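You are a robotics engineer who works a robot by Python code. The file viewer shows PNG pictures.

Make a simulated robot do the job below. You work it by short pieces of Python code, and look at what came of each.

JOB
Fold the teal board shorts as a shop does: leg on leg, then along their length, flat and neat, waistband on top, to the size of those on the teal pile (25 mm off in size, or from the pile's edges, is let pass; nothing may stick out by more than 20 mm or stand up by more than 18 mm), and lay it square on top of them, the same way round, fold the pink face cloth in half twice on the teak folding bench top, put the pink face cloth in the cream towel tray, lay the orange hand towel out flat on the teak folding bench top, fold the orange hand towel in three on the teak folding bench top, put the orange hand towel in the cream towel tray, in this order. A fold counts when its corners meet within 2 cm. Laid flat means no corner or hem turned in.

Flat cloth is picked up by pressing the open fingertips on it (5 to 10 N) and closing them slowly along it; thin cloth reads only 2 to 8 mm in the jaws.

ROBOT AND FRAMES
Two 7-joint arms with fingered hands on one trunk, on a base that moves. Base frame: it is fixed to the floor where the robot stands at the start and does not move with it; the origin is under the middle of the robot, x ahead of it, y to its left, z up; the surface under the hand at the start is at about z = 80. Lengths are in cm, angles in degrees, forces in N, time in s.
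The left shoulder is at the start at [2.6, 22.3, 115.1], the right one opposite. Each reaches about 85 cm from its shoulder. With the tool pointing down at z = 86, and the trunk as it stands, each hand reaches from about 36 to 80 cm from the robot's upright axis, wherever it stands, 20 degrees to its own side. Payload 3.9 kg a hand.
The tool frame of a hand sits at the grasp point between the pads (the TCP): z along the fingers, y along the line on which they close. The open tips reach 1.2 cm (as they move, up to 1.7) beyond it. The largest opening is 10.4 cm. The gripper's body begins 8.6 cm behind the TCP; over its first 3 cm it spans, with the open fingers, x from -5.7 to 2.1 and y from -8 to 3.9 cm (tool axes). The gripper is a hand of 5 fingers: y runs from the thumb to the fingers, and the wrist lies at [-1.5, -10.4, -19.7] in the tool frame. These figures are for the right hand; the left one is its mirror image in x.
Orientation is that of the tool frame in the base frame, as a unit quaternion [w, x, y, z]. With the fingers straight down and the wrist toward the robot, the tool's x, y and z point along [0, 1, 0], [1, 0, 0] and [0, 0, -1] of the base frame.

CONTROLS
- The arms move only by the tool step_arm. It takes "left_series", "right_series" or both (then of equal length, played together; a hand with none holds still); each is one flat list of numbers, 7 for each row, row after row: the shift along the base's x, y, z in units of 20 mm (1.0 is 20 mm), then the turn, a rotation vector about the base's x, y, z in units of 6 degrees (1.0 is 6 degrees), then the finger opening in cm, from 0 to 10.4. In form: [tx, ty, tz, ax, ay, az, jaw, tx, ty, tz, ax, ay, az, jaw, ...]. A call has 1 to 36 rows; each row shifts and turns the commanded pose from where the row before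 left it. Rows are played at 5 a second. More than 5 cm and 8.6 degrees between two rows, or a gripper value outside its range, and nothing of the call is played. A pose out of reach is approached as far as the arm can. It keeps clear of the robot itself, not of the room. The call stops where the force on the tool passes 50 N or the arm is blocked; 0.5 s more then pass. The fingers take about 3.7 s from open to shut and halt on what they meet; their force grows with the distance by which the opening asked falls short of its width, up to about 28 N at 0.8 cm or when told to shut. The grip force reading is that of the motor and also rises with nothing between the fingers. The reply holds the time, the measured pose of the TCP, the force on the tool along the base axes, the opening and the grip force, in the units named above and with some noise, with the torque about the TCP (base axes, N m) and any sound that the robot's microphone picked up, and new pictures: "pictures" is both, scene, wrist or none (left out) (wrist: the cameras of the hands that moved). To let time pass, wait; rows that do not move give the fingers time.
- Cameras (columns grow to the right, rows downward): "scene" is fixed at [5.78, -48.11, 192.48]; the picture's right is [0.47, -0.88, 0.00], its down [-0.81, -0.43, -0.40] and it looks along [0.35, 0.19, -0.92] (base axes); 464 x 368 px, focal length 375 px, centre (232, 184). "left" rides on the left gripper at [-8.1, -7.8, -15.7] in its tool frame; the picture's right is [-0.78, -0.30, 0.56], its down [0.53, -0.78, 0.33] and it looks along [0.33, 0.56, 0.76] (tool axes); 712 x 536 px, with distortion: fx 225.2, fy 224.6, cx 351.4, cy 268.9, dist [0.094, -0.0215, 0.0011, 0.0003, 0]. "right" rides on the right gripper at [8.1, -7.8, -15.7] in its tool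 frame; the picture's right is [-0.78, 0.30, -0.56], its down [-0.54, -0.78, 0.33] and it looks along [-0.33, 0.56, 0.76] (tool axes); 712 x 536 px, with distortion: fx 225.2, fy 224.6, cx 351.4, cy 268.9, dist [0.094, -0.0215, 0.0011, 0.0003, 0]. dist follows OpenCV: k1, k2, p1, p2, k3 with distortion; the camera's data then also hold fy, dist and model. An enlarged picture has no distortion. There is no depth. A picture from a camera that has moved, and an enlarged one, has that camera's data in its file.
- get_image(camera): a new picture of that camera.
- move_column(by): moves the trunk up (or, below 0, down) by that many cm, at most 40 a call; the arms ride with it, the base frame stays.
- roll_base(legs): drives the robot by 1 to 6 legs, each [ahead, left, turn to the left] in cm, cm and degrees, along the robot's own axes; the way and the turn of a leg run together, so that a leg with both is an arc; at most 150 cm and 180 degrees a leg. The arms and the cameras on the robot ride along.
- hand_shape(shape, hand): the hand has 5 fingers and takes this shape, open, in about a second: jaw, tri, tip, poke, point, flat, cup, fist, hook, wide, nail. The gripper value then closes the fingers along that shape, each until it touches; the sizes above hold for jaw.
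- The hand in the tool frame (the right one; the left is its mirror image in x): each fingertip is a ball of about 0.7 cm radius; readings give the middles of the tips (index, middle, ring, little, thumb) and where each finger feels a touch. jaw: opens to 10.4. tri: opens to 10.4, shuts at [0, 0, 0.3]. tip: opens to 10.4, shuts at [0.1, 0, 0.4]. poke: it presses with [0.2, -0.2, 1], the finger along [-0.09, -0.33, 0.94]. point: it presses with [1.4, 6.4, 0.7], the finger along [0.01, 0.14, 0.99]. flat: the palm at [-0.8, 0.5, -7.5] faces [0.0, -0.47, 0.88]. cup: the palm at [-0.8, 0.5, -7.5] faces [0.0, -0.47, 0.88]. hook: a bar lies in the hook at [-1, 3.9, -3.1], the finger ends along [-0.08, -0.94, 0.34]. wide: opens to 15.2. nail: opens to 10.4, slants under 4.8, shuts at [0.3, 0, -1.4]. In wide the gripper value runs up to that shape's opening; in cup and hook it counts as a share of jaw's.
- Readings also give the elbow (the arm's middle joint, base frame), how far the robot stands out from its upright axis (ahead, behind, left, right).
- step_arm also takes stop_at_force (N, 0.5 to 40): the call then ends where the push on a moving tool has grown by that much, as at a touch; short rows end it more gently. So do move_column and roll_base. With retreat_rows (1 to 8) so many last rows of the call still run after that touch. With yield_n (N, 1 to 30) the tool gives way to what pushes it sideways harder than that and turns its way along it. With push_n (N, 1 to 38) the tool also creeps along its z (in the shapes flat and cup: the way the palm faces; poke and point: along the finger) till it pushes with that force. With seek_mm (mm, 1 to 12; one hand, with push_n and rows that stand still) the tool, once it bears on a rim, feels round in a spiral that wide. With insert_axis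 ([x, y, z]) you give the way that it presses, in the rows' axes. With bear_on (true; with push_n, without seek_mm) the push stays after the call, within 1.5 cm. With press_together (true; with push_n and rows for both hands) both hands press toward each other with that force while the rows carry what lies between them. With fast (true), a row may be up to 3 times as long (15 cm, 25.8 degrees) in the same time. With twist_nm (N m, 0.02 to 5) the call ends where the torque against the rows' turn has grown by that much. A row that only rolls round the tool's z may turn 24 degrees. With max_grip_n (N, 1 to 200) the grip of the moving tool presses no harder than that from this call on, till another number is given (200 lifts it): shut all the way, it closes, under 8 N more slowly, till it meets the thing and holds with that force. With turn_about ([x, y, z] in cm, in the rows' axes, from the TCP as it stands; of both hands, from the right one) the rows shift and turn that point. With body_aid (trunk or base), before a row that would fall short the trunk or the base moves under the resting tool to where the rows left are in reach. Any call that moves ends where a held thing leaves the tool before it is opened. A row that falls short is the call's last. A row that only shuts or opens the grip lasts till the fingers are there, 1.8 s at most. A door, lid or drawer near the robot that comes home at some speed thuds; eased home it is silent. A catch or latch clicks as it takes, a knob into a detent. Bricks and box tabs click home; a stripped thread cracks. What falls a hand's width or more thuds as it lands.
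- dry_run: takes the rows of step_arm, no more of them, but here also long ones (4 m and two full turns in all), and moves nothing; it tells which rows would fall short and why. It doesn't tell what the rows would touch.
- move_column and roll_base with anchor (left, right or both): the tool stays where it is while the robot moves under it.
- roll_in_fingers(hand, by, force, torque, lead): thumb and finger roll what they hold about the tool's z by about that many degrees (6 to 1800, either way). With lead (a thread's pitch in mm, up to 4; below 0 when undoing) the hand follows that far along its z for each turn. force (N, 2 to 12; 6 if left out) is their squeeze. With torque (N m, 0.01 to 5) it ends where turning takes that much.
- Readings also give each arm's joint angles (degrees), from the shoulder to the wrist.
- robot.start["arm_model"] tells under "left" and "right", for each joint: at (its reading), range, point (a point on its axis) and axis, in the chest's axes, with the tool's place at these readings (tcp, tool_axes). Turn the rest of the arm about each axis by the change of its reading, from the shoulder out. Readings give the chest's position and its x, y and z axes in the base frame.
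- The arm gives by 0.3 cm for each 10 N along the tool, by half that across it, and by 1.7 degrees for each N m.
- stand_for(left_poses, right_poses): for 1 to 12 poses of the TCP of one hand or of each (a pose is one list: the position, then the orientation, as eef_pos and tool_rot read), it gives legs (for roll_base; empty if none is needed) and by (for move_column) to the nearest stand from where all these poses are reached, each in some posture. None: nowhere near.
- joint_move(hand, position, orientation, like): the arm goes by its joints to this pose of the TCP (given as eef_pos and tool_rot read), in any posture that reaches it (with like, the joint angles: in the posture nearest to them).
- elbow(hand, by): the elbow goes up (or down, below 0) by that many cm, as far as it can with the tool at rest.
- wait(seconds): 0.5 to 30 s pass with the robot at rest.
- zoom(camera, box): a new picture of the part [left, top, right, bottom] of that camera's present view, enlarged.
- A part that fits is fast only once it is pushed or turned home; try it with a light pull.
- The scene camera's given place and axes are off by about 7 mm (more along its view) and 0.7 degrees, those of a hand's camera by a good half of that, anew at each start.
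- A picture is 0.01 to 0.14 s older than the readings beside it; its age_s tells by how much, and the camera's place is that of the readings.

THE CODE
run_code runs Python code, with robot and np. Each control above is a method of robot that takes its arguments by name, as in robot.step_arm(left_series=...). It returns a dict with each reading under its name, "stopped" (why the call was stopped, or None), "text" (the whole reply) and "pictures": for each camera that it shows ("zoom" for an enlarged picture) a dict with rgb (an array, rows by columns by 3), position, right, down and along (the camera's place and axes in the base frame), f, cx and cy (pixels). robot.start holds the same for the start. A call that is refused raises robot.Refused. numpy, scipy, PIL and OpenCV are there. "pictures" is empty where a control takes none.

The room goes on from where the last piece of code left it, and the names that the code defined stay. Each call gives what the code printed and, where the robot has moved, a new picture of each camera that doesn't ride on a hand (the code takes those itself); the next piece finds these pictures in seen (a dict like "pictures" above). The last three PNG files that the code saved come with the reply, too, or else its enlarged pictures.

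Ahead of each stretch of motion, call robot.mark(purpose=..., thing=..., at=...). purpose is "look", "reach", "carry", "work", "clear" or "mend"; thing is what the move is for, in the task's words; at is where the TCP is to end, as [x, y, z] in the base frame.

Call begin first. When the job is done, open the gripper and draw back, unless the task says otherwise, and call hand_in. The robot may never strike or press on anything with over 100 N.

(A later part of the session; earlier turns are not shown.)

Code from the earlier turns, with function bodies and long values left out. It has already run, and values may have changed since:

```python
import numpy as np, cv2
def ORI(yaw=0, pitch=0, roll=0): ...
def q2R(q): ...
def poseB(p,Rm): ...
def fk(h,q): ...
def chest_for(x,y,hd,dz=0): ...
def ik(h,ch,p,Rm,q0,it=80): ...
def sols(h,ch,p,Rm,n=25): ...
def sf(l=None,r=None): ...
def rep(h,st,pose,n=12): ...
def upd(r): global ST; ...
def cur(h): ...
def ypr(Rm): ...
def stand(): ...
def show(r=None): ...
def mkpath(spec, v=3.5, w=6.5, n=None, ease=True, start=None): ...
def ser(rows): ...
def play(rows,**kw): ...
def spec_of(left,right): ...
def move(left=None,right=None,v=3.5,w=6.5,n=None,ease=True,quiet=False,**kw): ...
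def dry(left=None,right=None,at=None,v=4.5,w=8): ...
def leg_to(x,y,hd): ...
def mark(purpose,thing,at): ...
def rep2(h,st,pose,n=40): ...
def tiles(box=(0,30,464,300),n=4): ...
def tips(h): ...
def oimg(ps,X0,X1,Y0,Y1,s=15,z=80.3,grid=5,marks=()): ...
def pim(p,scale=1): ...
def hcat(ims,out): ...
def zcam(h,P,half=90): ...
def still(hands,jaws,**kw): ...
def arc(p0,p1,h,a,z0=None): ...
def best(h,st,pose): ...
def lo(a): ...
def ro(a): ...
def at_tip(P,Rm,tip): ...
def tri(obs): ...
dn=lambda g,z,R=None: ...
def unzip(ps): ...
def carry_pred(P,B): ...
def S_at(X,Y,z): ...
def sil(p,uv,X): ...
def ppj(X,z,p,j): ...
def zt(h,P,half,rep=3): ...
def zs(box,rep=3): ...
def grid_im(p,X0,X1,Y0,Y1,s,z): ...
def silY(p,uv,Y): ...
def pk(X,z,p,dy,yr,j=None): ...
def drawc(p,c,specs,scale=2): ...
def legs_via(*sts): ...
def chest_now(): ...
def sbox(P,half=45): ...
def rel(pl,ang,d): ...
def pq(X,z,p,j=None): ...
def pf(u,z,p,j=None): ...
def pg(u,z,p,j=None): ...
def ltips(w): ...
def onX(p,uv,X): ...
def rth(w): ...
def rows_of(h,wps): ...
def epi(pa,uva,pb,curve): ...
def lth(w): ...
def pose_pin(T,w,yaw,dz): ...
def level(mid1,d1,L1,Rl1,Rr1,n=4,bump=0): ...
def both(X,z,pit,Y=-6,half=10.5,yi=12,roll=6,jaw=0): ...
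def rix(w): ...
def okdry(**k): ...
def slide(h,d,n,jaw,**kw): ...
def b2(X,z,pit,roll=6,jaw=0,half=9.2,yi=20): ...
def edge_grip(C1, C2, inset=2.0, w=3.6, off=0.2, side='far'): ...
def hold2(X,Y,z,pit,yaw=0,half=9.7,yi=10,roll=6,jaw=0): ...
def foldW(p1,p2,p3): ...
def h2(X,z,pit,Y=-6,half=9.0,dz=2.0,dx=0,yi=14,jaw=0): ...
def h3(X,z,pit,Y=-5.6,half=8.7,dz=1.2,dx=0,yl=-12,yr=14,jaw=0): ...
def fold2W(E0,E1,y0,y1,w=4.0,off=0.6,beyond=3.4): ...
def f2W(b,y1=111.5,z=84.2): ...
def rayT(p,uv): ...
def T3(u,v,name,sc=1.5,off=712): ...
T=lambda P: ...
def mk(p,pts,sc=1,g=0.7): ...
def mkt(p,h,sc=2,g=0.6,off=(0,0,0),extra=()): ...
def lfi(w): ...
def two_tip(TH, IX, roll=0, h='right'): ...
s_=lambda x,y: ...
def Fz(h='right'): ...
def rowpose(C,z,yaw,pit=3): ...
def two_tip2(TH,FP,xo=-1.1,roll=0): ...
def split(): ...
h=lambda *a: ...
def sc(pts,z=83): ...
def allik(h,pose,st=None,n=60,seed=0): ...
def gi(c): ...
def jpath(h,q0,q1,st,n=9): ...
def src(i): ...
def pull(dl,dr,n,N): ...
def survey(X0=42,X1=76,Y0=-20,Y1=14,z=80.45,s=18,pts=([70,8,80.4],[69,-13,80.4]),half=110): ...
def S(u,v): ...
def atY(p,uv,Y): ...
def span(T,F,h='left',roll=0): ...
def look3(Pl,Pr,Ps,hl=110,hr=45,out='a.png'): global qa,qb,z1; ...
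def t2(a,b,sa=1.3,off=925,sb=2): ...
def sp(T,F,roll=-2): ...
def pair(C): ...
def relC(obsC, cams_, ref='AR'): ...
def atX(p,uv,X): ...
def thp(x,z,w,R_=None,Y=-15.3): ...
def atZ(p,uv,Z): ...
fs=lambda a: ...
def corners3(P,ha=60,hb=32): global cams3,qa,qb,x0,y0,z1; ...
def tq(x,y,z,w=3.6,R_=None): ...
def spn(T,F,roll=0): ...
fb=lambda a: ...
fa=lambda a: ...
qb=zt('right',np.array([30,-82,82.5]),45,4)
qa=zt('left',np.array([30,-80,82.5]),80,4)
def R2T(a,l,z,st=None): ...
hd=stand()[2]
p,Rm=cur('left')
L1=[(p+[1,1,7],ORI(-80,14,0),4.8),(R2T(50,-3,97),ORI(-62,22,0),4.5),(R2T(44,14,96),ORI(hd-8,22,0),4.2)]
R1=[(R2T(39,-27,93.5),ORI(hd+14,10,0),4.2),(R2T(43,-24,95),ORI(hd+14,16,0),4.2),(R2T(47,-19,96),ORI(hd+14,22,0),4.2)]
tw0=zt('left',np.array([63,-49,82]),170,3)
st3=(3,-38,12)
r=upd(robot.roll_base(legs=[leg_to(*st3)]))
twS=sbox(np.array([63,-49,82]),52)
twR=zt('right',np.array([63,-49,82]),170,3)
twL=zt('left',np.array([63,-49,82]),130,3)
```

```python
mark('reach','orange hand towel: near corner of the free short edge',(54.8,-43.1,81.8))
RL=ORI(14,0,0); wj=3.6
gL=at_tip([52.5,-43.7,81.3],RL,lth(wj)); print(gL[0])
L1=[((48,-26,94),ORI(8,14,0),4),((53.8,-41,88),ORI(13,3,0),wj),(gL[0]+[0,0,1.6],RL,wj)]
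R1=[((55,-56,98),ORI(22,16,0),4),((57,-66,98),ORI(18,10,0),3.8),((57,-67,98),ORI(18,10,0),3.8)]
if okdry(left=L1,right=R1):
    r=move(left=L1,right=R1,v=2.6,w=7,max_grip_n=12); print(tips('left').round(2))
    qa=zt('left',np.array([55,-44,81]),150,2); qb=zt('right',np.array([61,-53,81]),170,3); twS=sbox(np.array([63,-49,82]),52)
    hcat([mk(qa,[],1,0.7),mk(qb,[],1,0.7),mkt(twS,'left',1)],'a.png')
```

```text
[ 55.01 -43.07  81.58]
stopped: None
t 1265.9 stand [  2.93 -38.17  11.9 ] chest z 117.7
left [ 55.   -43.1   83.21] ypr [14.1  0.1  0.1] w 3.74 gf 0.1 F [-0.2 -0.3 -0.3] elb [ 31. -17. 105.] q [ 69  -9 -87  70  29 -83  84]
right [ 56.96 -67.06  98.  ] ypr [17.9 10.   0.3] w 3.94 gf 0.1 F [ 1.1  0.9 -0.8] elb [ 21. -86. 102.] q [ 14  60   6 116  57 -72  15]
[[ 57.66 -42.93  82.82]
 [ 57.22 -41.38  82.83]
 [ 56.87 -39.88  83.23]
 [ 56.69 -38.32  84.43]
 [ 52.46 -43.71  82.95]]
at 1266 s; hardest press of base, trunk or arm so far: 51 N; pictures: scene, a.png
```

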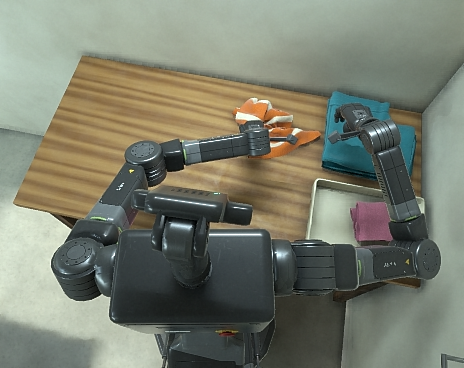

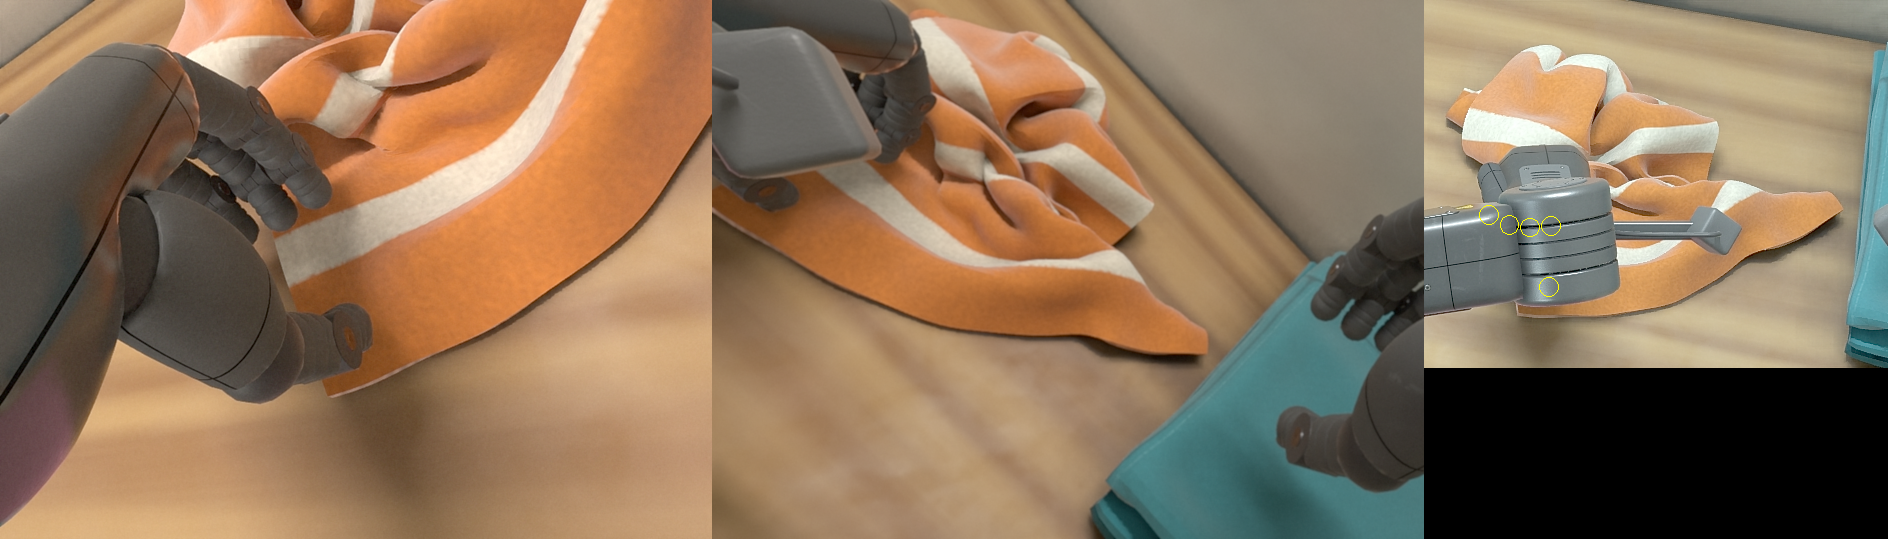

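```python
off=np.array([0.2,0.6,0])
for uv in [(329,393),(420,355),(520,303),(280,262)]: print(atZ(qa,uv,80.8)+off)
for uv in [(1206,348),(1207,328),(1095,336),(1000,330)]: print(atZ(qb,(uv[0]-712,uv[1]),80.7))
qb=zt('right',np.array([63.5,-60,81]),55,3); twS=sbox(np.array([64,-56,82]),39)
hcat([mk(qb,[],1.2,0.7),mk(twS,[],2)],'a.png')
```

```text
[ 51.46 -41.2   80.8 ]
[ 52.14 -44.86  80.8 ]
[ 53.09 -48.42  80.8 ]
[ 56.75 -39.54  80.8 ]
[ 65.46 -63.94  80.7 ]
[ 66.77 -62.91  80.7 ]
[ 60.13 -58.29  80.7 ]
[ 56.36 -54.69  80.7 ]
at 1266 s; hardest press of base, trunk or arm so far: 51 N; pictures: a.png
```

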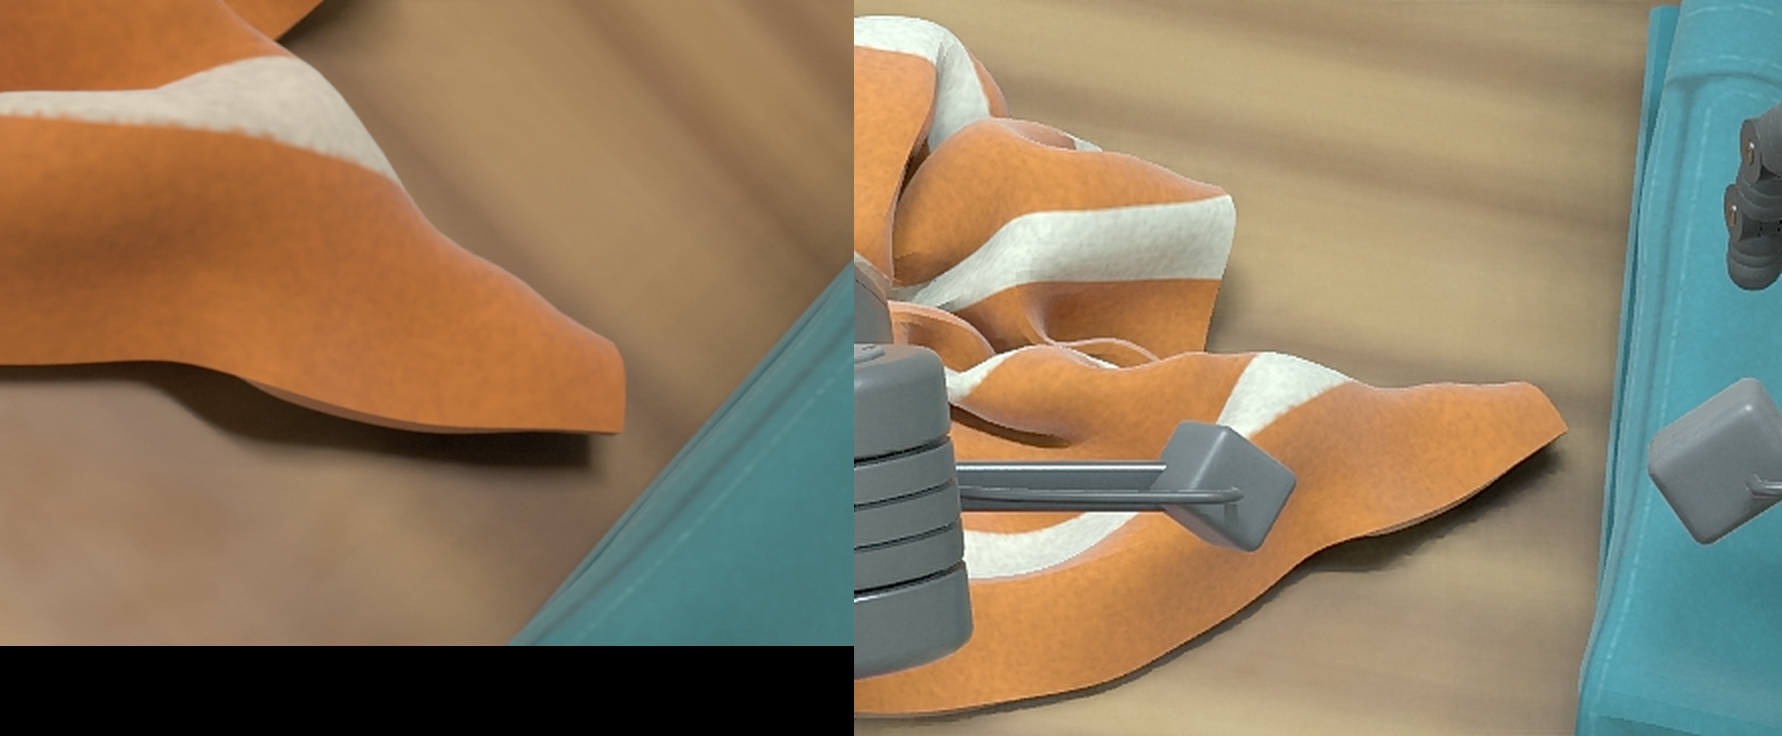

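```python
p,Rm=cur('left')
r=move(left=[((p[0]+0.2,p[1],81.85),RL,wj)],n=3,quiet=True)
r=still(['left'],[wj]*3,push_n=6); print(tips('left').round(2))
r=still(['left'],list(np.linspace(wj,0,8))+[0],push_n=6,max_grip_n=11); show(r); print(tips('left').round(2))
qa=zt('left',np.array([55,-44,81.5]),110,2); qb=zt('right',np.array([55,-45,81.5]),70,3)
hcat([mk(qa,[],1.2,0.7),mk(qb,[],1.2,0.7)],'a.png')
```

```text
[[ 57.79 -43.02  81.03]
 [ 57.33 -41.39  81.  ]
 [ 57.08 -39.88  81.42]
 [ 56.9  -38.33  82.62]
 [ 52.57 -43.75  81.13]]
stopped: None
t 1270.6 stand [  2.93 -38.17  11.9 ] chest z 117.7
left [ 55.3  -43.16  81.29] ypr [14.   0.5 -0.1] w 1.41 gf 11.2 F [1.5 0.1 6.2] elb [ 30. -17. 104.] q [ 67 -10 -88  67  27 -80  84]
right [ 56.95 -66.96  98.  ] ypr [17.9 10.   0.3] w 3.94 gf 0.0 F [ 1.2  0.8 -0.5] elb [ 21. -86. 102.] q [ 14  60   6 116  57 -72  16]
[[ 56.53 -43.41  80.96]
 [ 56.29 -41.83  80.9 ]
 [ 55.53 -40.25  81.24]
 [ 55.37 -38.69  82.47]
 [ 54.61 -43.45  81.26]]
at 1271 s; hardest press of base, trunk or arm so far: 51 N; pictures: scene, a.png
```

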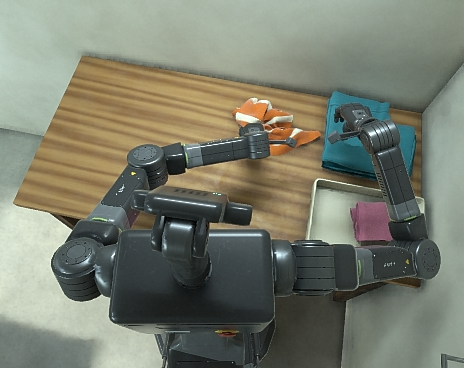

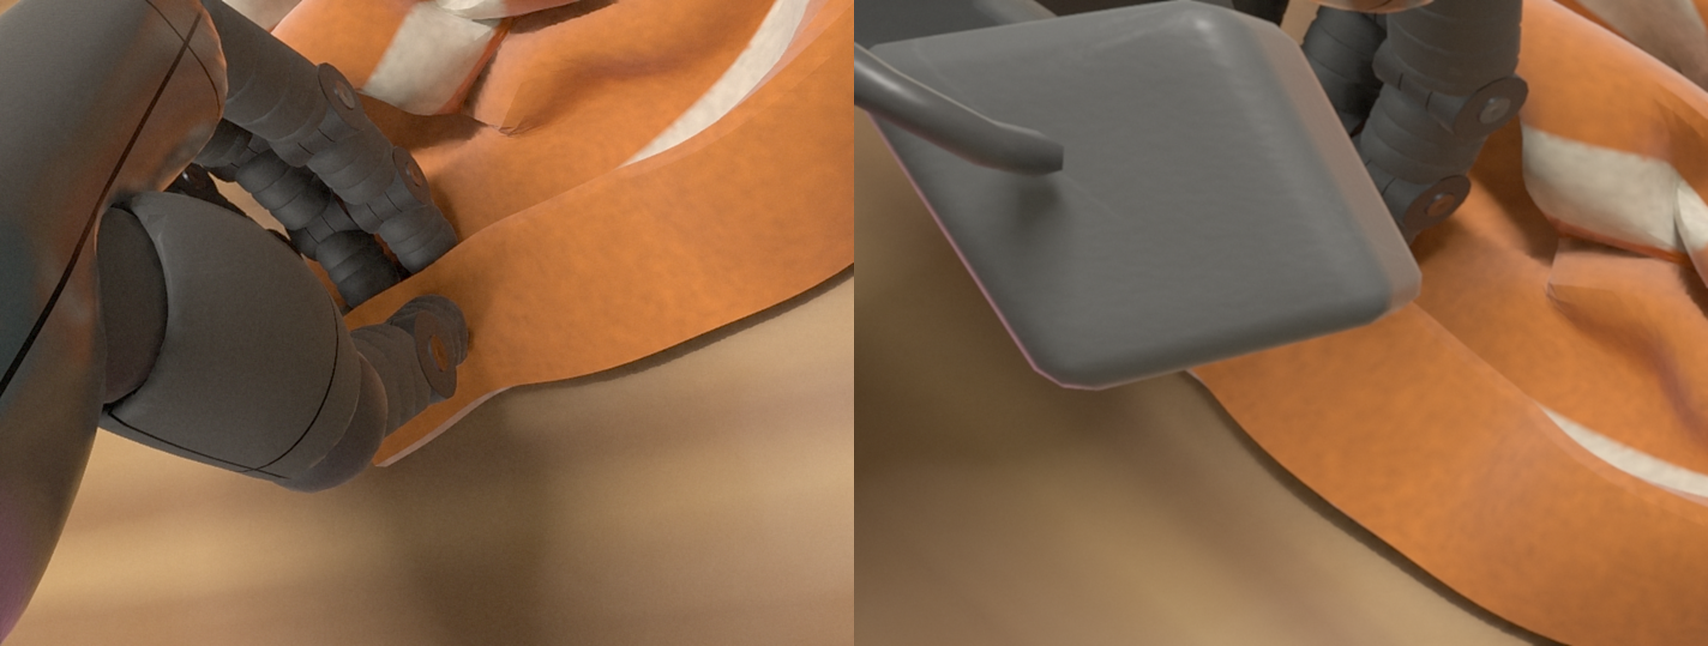

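```python
mark('work','orange hand towel: draw it out of its heap',(48,-24,92))
L1=[((54.5,-41,86),ORI(12,4,0),0),((51,-32,91),ORI(6,10,0),0),((48,-24,92),ORI(0,14,0),0)]
R1=[((57,-66,98),ORI(18,10,0),3.8),((54,-62,97),ORI(20,12,0),3.8),((51,-58,95),ORI(22,14,0),3.8)]
if okdry(left=L1,right=R1):
    r=move(left=L1,right=R1,v=1.8,w=6)
    qa=zt('left',np.array([57,-35,83]),190,2); qb=zt('right',np.array([57,-40,83]),190,2); twS=sbox(np.array([58,-38,83]),62)
    hcat([mk(qa,[],1,0.7),mk(qb,[],1,0.7),mk(twS,[],1)],'a.png')
```

```text
stopped: None
t 1274.3 stand [  2.93 -38.17  11.9 ] chest z 117.64
left [ 47.86 -23.97  91.76] ypr [ 0.  13.3 -0. ] w 1.22 gf 11.6 F [-0.  -0.4 -0.5] elb [ 23.   6. 108.] q [ 73  34 -87 122  24 -79  79]
right [ 50.99 -58.06  94.98] ypr [21.9 13.9 -0.4] w 3.94 gf 0.1 F [0.8 0.7 0.1] elb [ 19. -84.  98.] q [  7  54   0 133  42 -72  26]
at 1274 s; hardest press of base, trunk or arm so far: 51 N; pictures: scene, a.png
```

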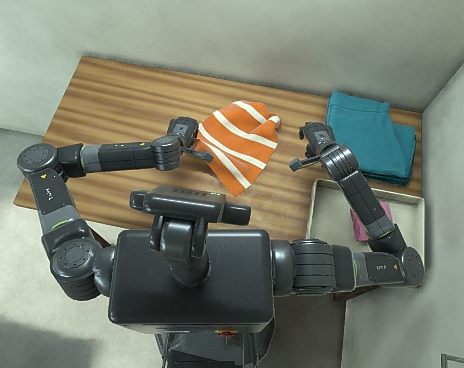

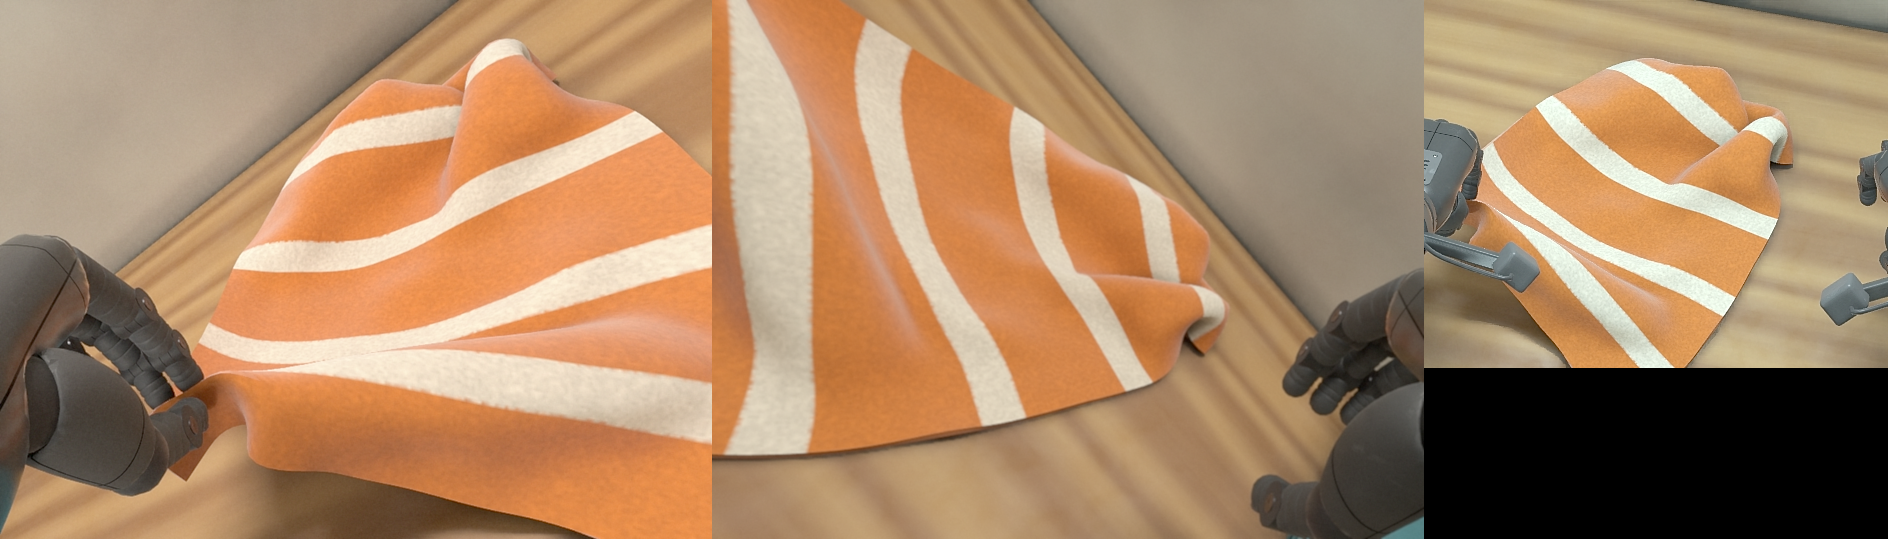

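```python
twS=sbox(np.array([52,-37,83]),72); qb=zt('right',np.array([42,-40,83]),140,3); qa=zt('left',np.array([42,-40,83]),150,3)
hcat([mk(twS,[],1.8),oimg([twS],30,78,-60,-16,s=15,z=80.5)],'b.png')
hcat([mk(qa,[],1.2,0.7),mk(qb,[],1.2,0.7)],'a.png')
```

```text
at 1274 s; hardest press of base, trunk or arm so far: 51 N; pictures: b.png, a.png
```

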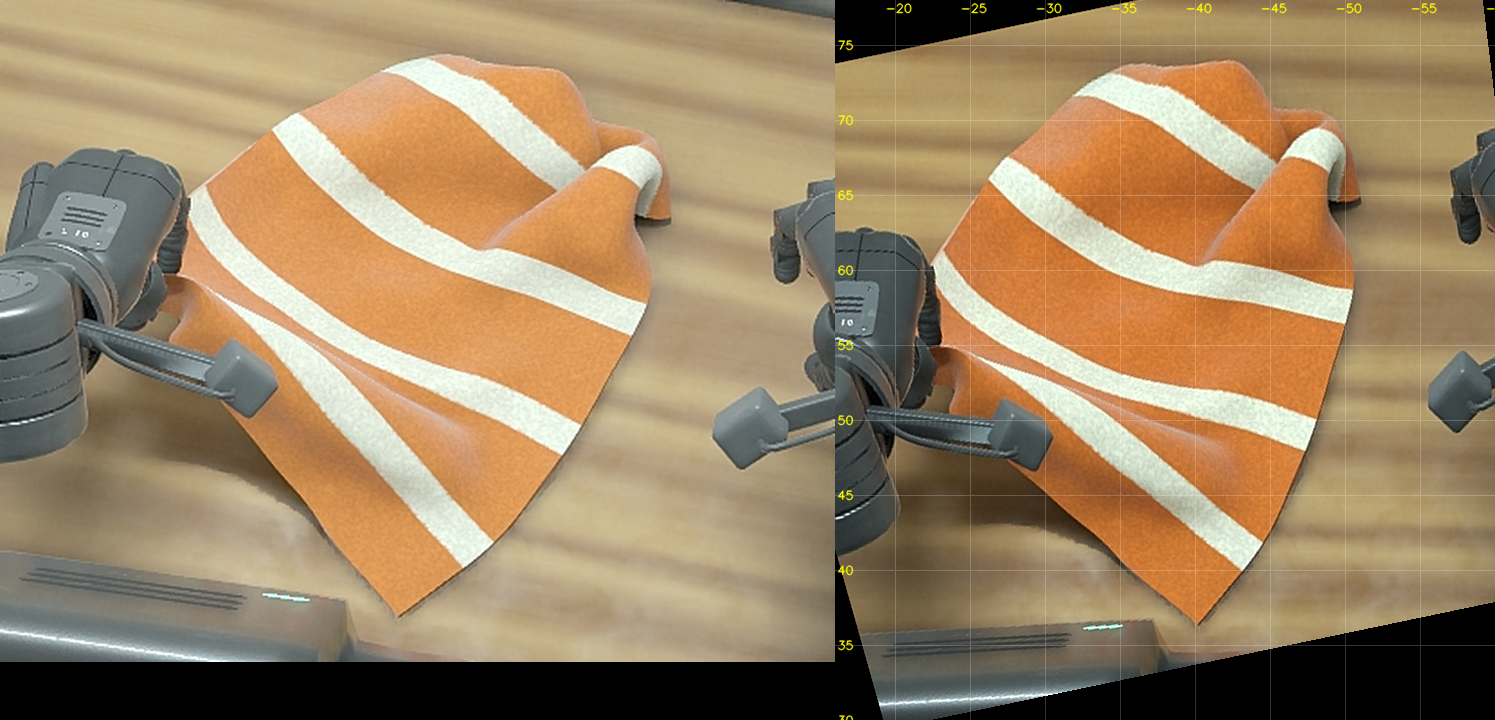

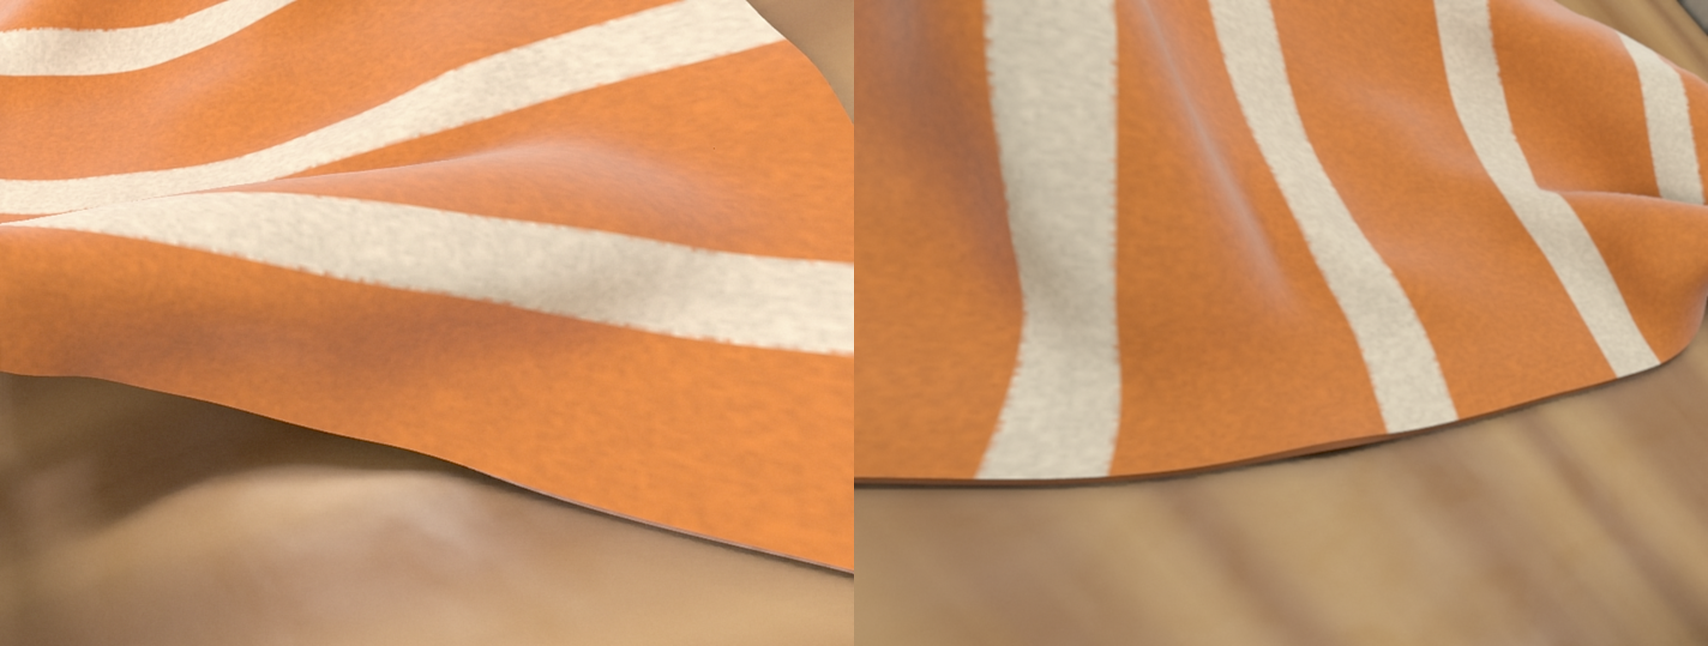

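```python
mark('reach','orange hand towel: second corner of the short edge',(40.3,-38.9,81.6))
RR=ORI(15,0,0); wj=3.6
gR=at_tip([37.9,-39.55,81.2],RR,rth(wj)); print(gR[0])
L1=[((47.7,-22.5,90.5),ORI(-4,13,0),0),((47,-20,88.5),ORI(-11,12,0),0),((47,-19.8,88),ORI(-12,12,0),0)]
R1=[((46,-50,91),ORI(20,8,0),3.8),((41,-41,86),ORI(16,2,0),wj),(gR[0]+[0,0,1.5],RR,wj)]
if okdry(left=L1,right=R1):
    r=move(left=L1,right=R1,v=2.4,w=6.5); print(tips('right').round(2))
    qa=zt('left',np.array([40,-38,81]),90,2); qb=zt('right',np.array([40,-39,81]),140,2); twS=sbox(np.array([48,-36,83]),72)
    hcat([mk(qa,[],1,0.7),mk(qb,[],1,0.7),mk(twS,[],1)],'a.png')
```

```text
[ 40.4  -38.88  81.48]
stopped: stopped in row 10 (right hand): the arm was blocked (forearm on something outside); the commanded pose is now the measured one
t 1277.4 stand [  2.92 -38.18  11.8 ] chest z 117.64
left [ 47.42 -21.28  89.72] ypr [-7.  12.9  0. ] w 1.22 gf 11.1 F [-0.1 -0.5 -0.5] elb [ 20.   9. 108.] q [ 71  42 -88 122  24 -66  72]
right [ 43.77 -46.15  89.37] ypr [18.5  5.8 -0.2] w 3.71 gf 0.0 F [ 1.2  0.9 -0.6] elb [ 23. -76.  92.] q [ 20  37 -32 140  17 -94  43]
[[ 45.95 -44.74  89.22]
 [ 46.47 -46.43  89.24]
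 [ 47.07 -47.87  89.64]
 [ 47.67 -49.38  90.88]
 [ 41.32 -46.98  88.81]]
at 1277 s; hardest press of base, trunk or arm so far: 51 N; pictures: scene, a.png
```

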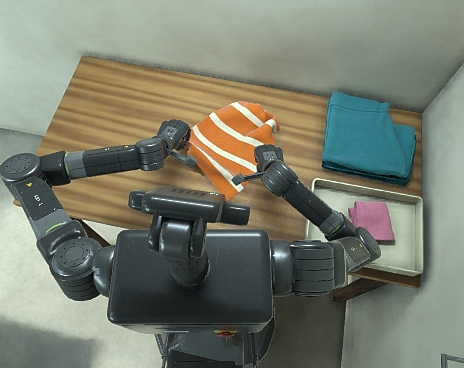

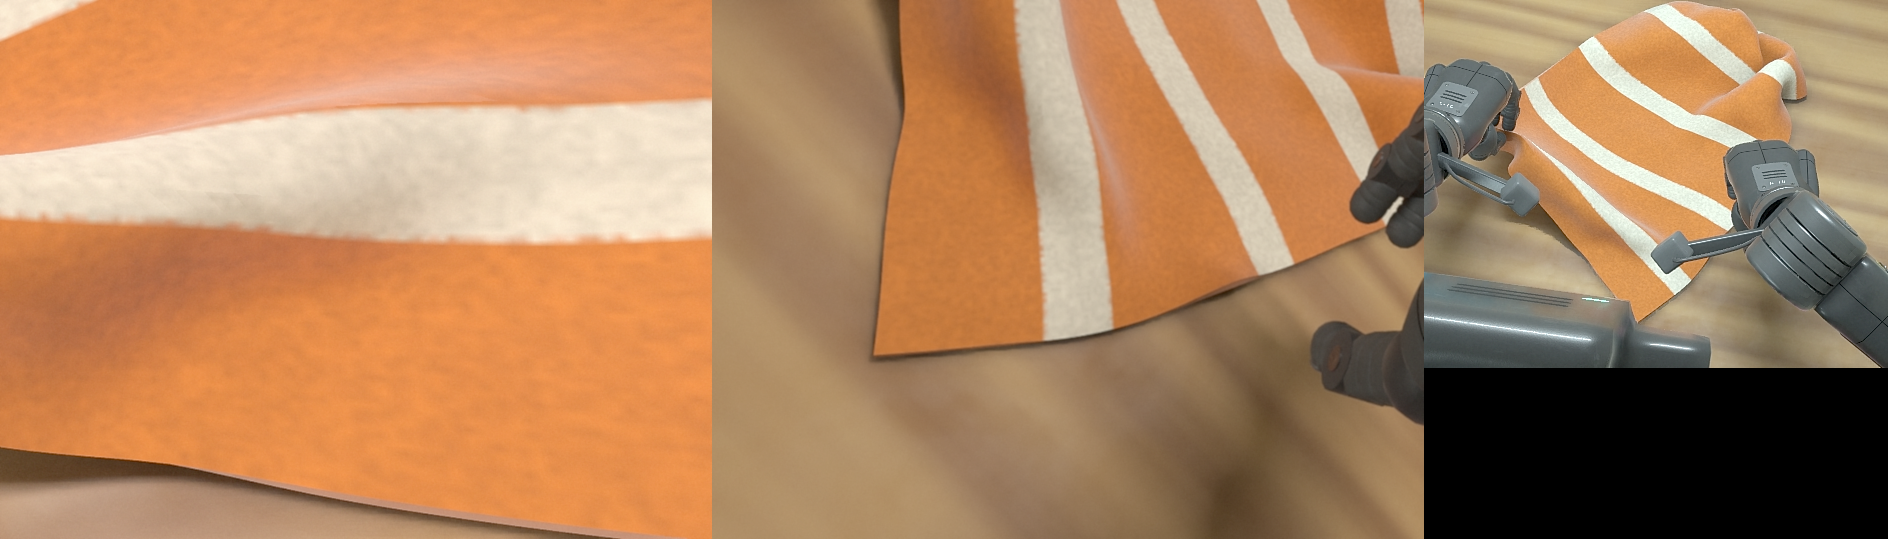

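```python
mark('mend','right elbow clear of the tray',cur('right')[0])
r=upd(robot.elbow(hand='right',by=13)); show(r)
zs_=sbox(np.array([34,-81,84]),75)
hcat([mk(zs_,[],1.5),oimg([zs_],18,50,-101,-60,s=22,z=86,grid=2)],'a.png')
```

```text
stopped: None
t 1279.0 stand [  2.92 -38.17  11.8 ] chest z 117.61
left [ 47.44 -21.29  89.67] ypr [-6.9 12.9  0. ] w 1.22 gf 11.3 F [ 0.  -0.7 -0.3] elb [ 20.   9. 108.] q [ 71  42 -88 122  24 -67  72]
right [ 43.81 -46.15  89.37] ypr [18.5  5.8 -0. ] w 3.71 gf 0.0 F [ 1.2  0.8 -0.2] elb [ 31. -82. 106.] q [ 54  56 -72 140  25 -82  73]
at 1279 s; hardest press of base, trunk or arm so far: 51 N; pictures: scene, a.png
```

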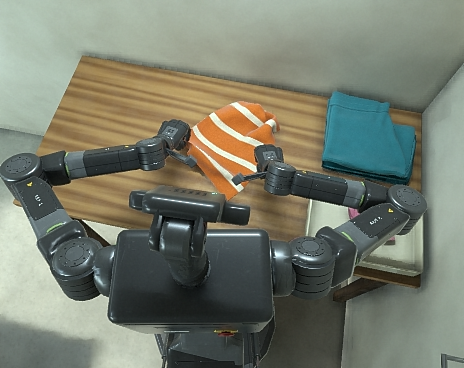

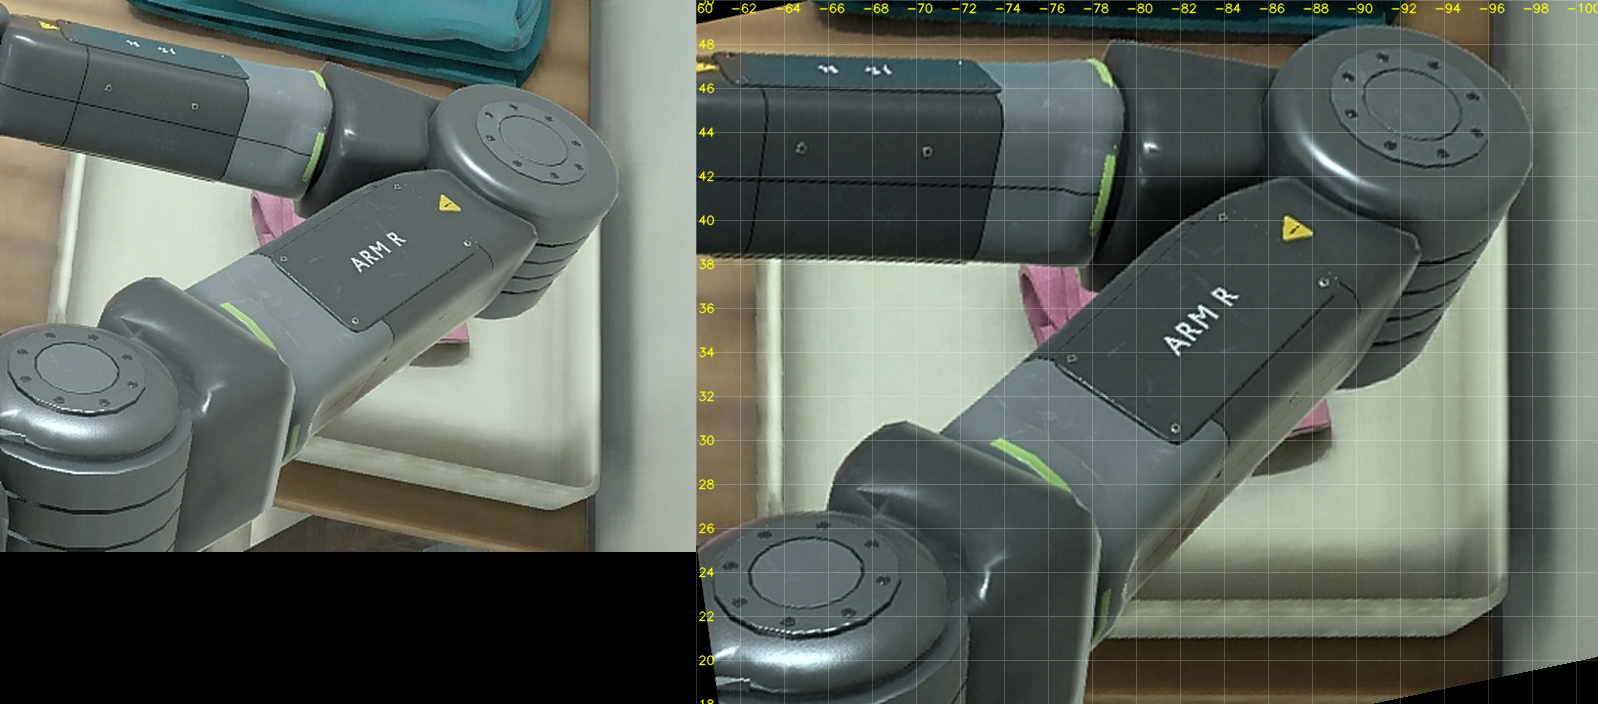

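```python
mark('reach','orange hand towel: second corner of the short edge',(40.3,-38.9,81.6))
r=upd(robot.move_column(by=7.5,anchor='both')); print(r['stopped'])
r=upd(robot.roll_base(legs=[leg_to(-2,-24,0)],anchor='both')); show(r)
```

```text
None
stopped: None
t 1284.5 stand [ -1.93 -24.16   0.2 ] chest z 125.22
left [ 47.42 -21.55  89.68] ypr [-7.3 12.6 -0. ] w 1.22 gf 11.0 F [-0.1 -0.1 -0.7] elb [ 26.  11. 110.] q [ 60  26 -88 104  12 -73  82]
right [ 43.76 -46.33  89.34] ypr [18.3  6.   0.2] w 3.71 gf 0.0 F [ 1.2  0.6 -0.1] elb [ 13. -74. 115.] q [ 53  62 -78 114  32 -46  52]
at 1285 s; hardest press of base, trunk or arm so far: 51 N; pictures: scene
```

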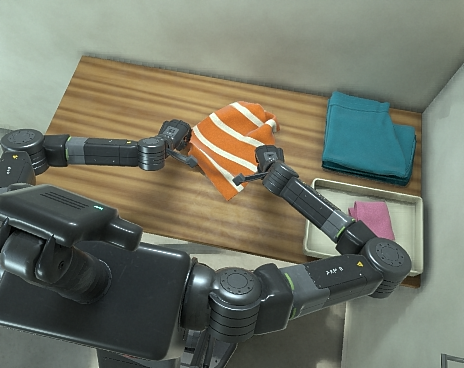

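```python
L1=[((47.2,-20.5,88.7),ORI(-10,12,0),0),((47,-19.8,88),ORI(-12,12,0),0)]
R1=[((41.3,-41.3,86),ORI(16,2,0),wj),(gR[0]+[0,0,1.4],RR,wj)]
if okdry(left=L1,right=R1):
    r=move(left=L1,right=R1,v=2.0,w=6.5); print(tips('right').round(2))
    qb=zt('right',np.array([40,-39,81]),140,2); twS=sbox(np.array([48,-36,83]),72)
    hcat([mkt(qb,'right',1),mk(twS,[],1.4)],'a.png')
```

```text
stopped: None
t 1286.5 stand [ -1.91 -24.19   0.2 ] chest z 125.22
left [ 47.02 -19.82  87.95] ypr [-11.9  11.9   0.1] w 1.22 gf 11.0 F [ 0.2 -0.7 -0.7] elb [ 24.  13. 110.] q [ 59  30 -90 105  12 -66  78]
right [ 40.42 -38.9   82.88] ypr [15.2 -0.1 -0.1] w 3.71 gf 0.1 F [ 1.5  0.1 -0.3] elb [ 17. -69. 109.] q [ 46  47 -80 112  22 -59  62]
[[ 42.65 -37.62  82.48]
 [ 43.07 -39.34  82.5 ]
 [ 43.62 -40.79  82.88]
 [ 44.26 -42.31  84.1 ]
 [ 37.88 -39.58  82.58]]
at 1287 s; hardest press of base, trunk or arm so far: 51 N; pictures: scene, a.png
```

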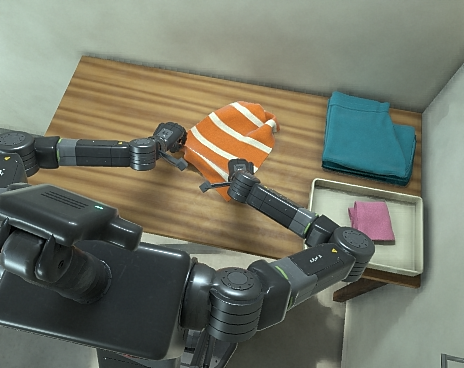

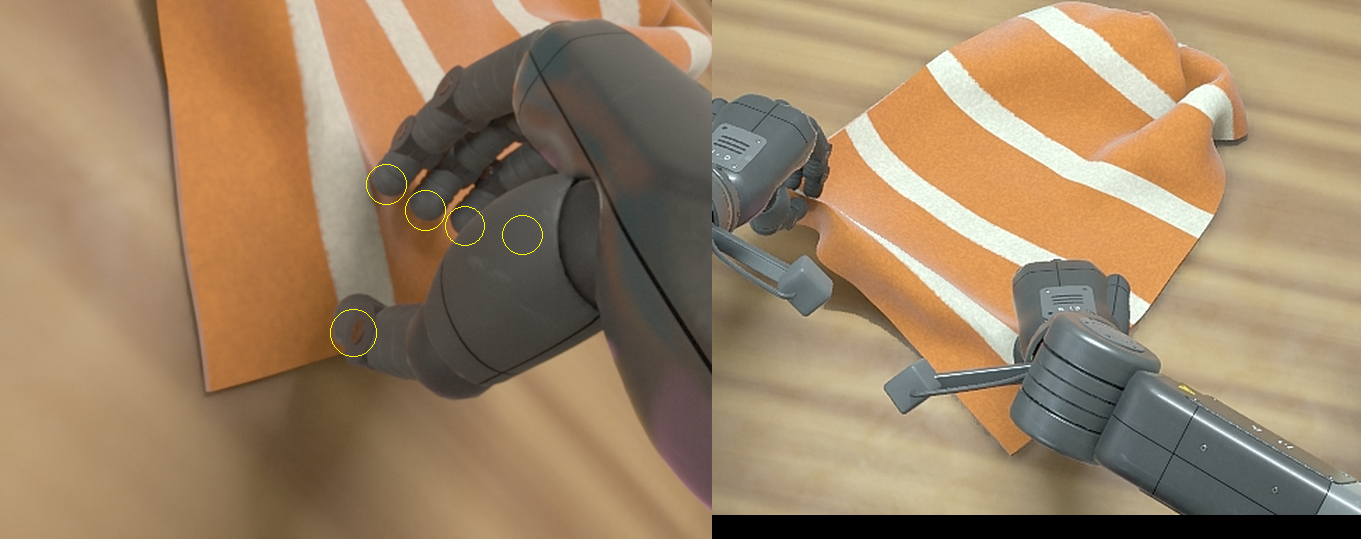

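```python
C2=atZ(qb,(208,390),80.4); e1=atZ(qb,(180,200),80.4)-C2; e2=atZ(qb,(335,358),80.4)-C2
print(C2,np.degrees(np.arctan2(e1[1],e1[0])),np.degrees(np.arctan2(e2[1],e2[0])),atZ(twS,((1014-712)/1.4,455/1.4),80.4))
b=(e1/np.linalg.norm(e1)+e2/np.linalg.norm(e2)); b/=np.linalg.norm(b); print(np.degrees(np.arctan2(b[1],b[0])))
T_=C2+b*1.2; RR=ORI(12,0,0)
gR=at_tip([T_[0],T_[1],81.3],RR,rth(wj)); print(gR[0])
r=move(right=[(gR[0]+[0,0,0.9],RR,wj),(gR[0],RR,wj)],n=4,quiet=True)
r=still(['right'],[wj]*3,push_n=6); print(tips('right').round(2))
r=still(['right'],list(np.linspace(wj,0,8))+[0],push_n=6,max_grip_n=11); show(r); print(tips('right').round(2))
qb=zt('right',np.array([39,-38,81.5]),120,2); qa=zt('left',np.array([40,-35,81.5]),110,2)
hcat([mk(qa,[],1.2,0.7),mk(qb,[],1.2,0.7)],'a.png')
```

```text
[ 34.52 -37.69  80.4 ] 52.17829821157697 -39.80557109226527 [ 34.44 -38.38  80.4 ]
6.186363559655843
[ 38.25 -37.02  81.58]
[[ 40.57 -35.91  81.1 ]
 [ 40.9  -37.65  81.12]
 [ 41.36 -39.14  81.49]
 [ 41.91 -40.69  82.71]
 [ 35.67 -37.57  81.1 ]]
stopped: None
t 1293.4 stand [ -1.91 -24.18   0.2 ] chest z 125.21
left [ 46.97 -19.79  87.98] ypr [-11.8  11.9   0.1] w 1.22 gf 11.0 F [-0.4 -1.5 -1. ] elb [ 24.  13. 110.] q [ 59  30 -90 105  12 -66  78]
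right [ 38.41 -36.99  81.23] ypr [11.8  0.5  0. ] w 1.15 gf 10.8 F [3.2 2.  6.6] elb [ 16. -68. 107.] q [ 43  44 -81 113  14 -63  69]
[[ 39.22 -36.31  81.14]
 [ 39.72 -37.86  80.97]
 [ 39.82 -39.6   81.17]
 [ 40.43 -40.88  82.36]
 [ 38.33 -36.83  81.38]]
at 1293 s; hardest press of base, trunk or arm so far: 51 N; pictures: scene, a.png
```

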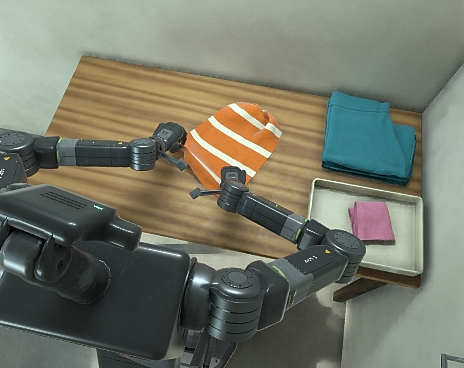

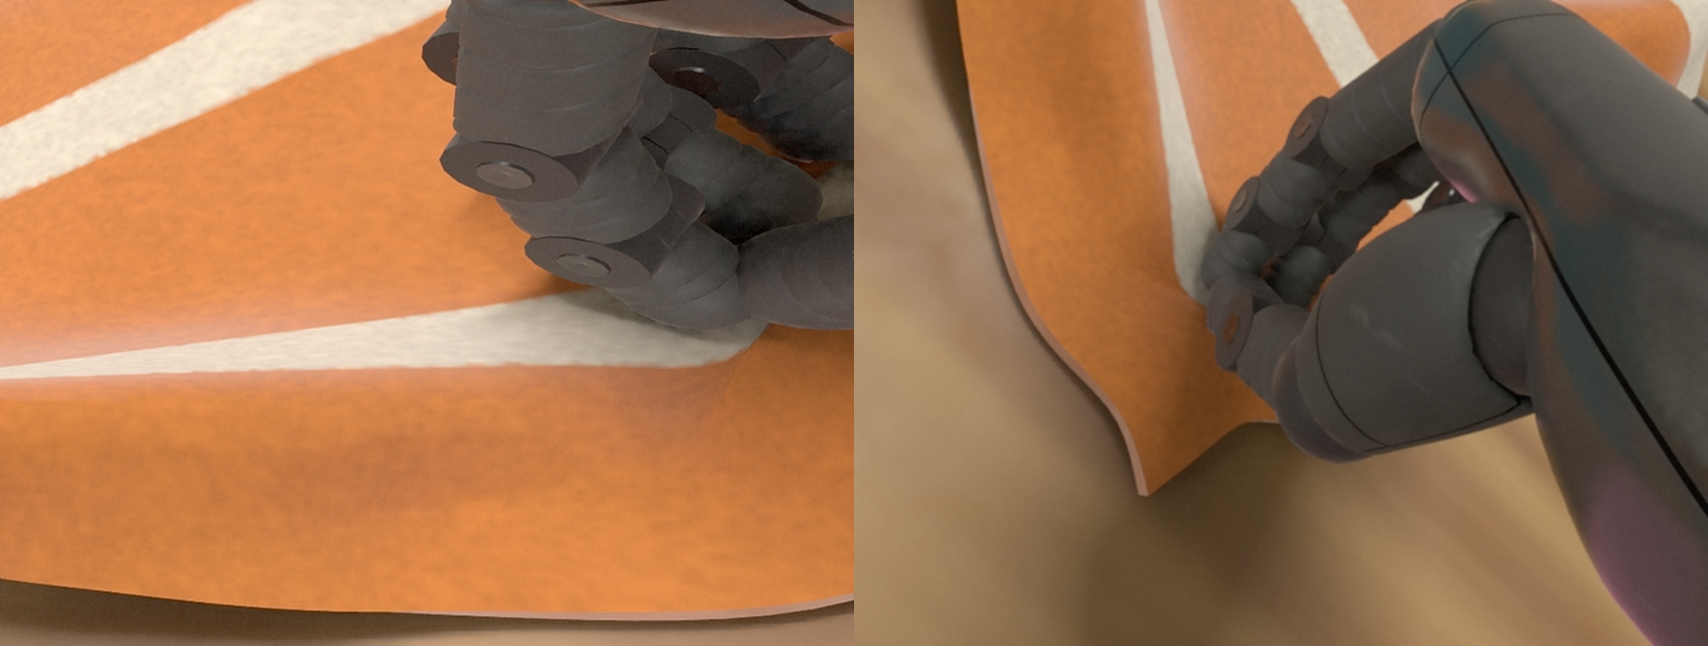

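```python
mark('mend','orange hand towel: pinch the second corner again',(37.5,-37,81.5))
p,Rm=cur('right'); wj=4.4
r=move(left=[((46.6,-20.3,87),ORI(-12,10,0),0),((46,-20.8,85),ORI(-14,8,0),0)],right=[(p+[0,0,1.6],RR,1.6),(p+[-1.2,0,2.6],RR,wj)],n=7,ease=False)
qb=zt('right',np.array([38,-36,81]),140,2); qa=zt('left',np.array([40,-32,81.5]),190,2)
hcat([mk(qa,[],1.2,0.7),mk(qb,[],1.2,0.7)],'a.png'); print(tips('right').round(2))
```

```text
stopped: None
t 1295.4 stand [ -1.92 -24.18   0.2 ] chest z 125.2
left [ 46.04 -20.78  84.97] ypr [-14.1   8.2  -0.3] w 1.22 gf 10.5 F [ 0.2 -0.6 -0.3] elb [ 24.  12. 109.] q [ 58  29 -90 101  14 -62  76]
right [ 37.02 -37.07  83.5 ] ypr [11.8 -0.2  0.1] w 4.38 gf 0.1 F [1.2 0.7 0.1] elb [ 16. -69. 108.] q [ 43  46 -80 118  16 -67  69]
[[ 39.73 -35.87  83.11]
 [ 40.05 -37.55  83.08]
 [ 40.53 -39.16  83.39]
 [ 40.99 -40.65  84.72]
 [ 34.05 -37.67  83.19]]
at 1296 s; hardest press of base, trunk or arm so far: 51 N; pictures: scene, a.png
```

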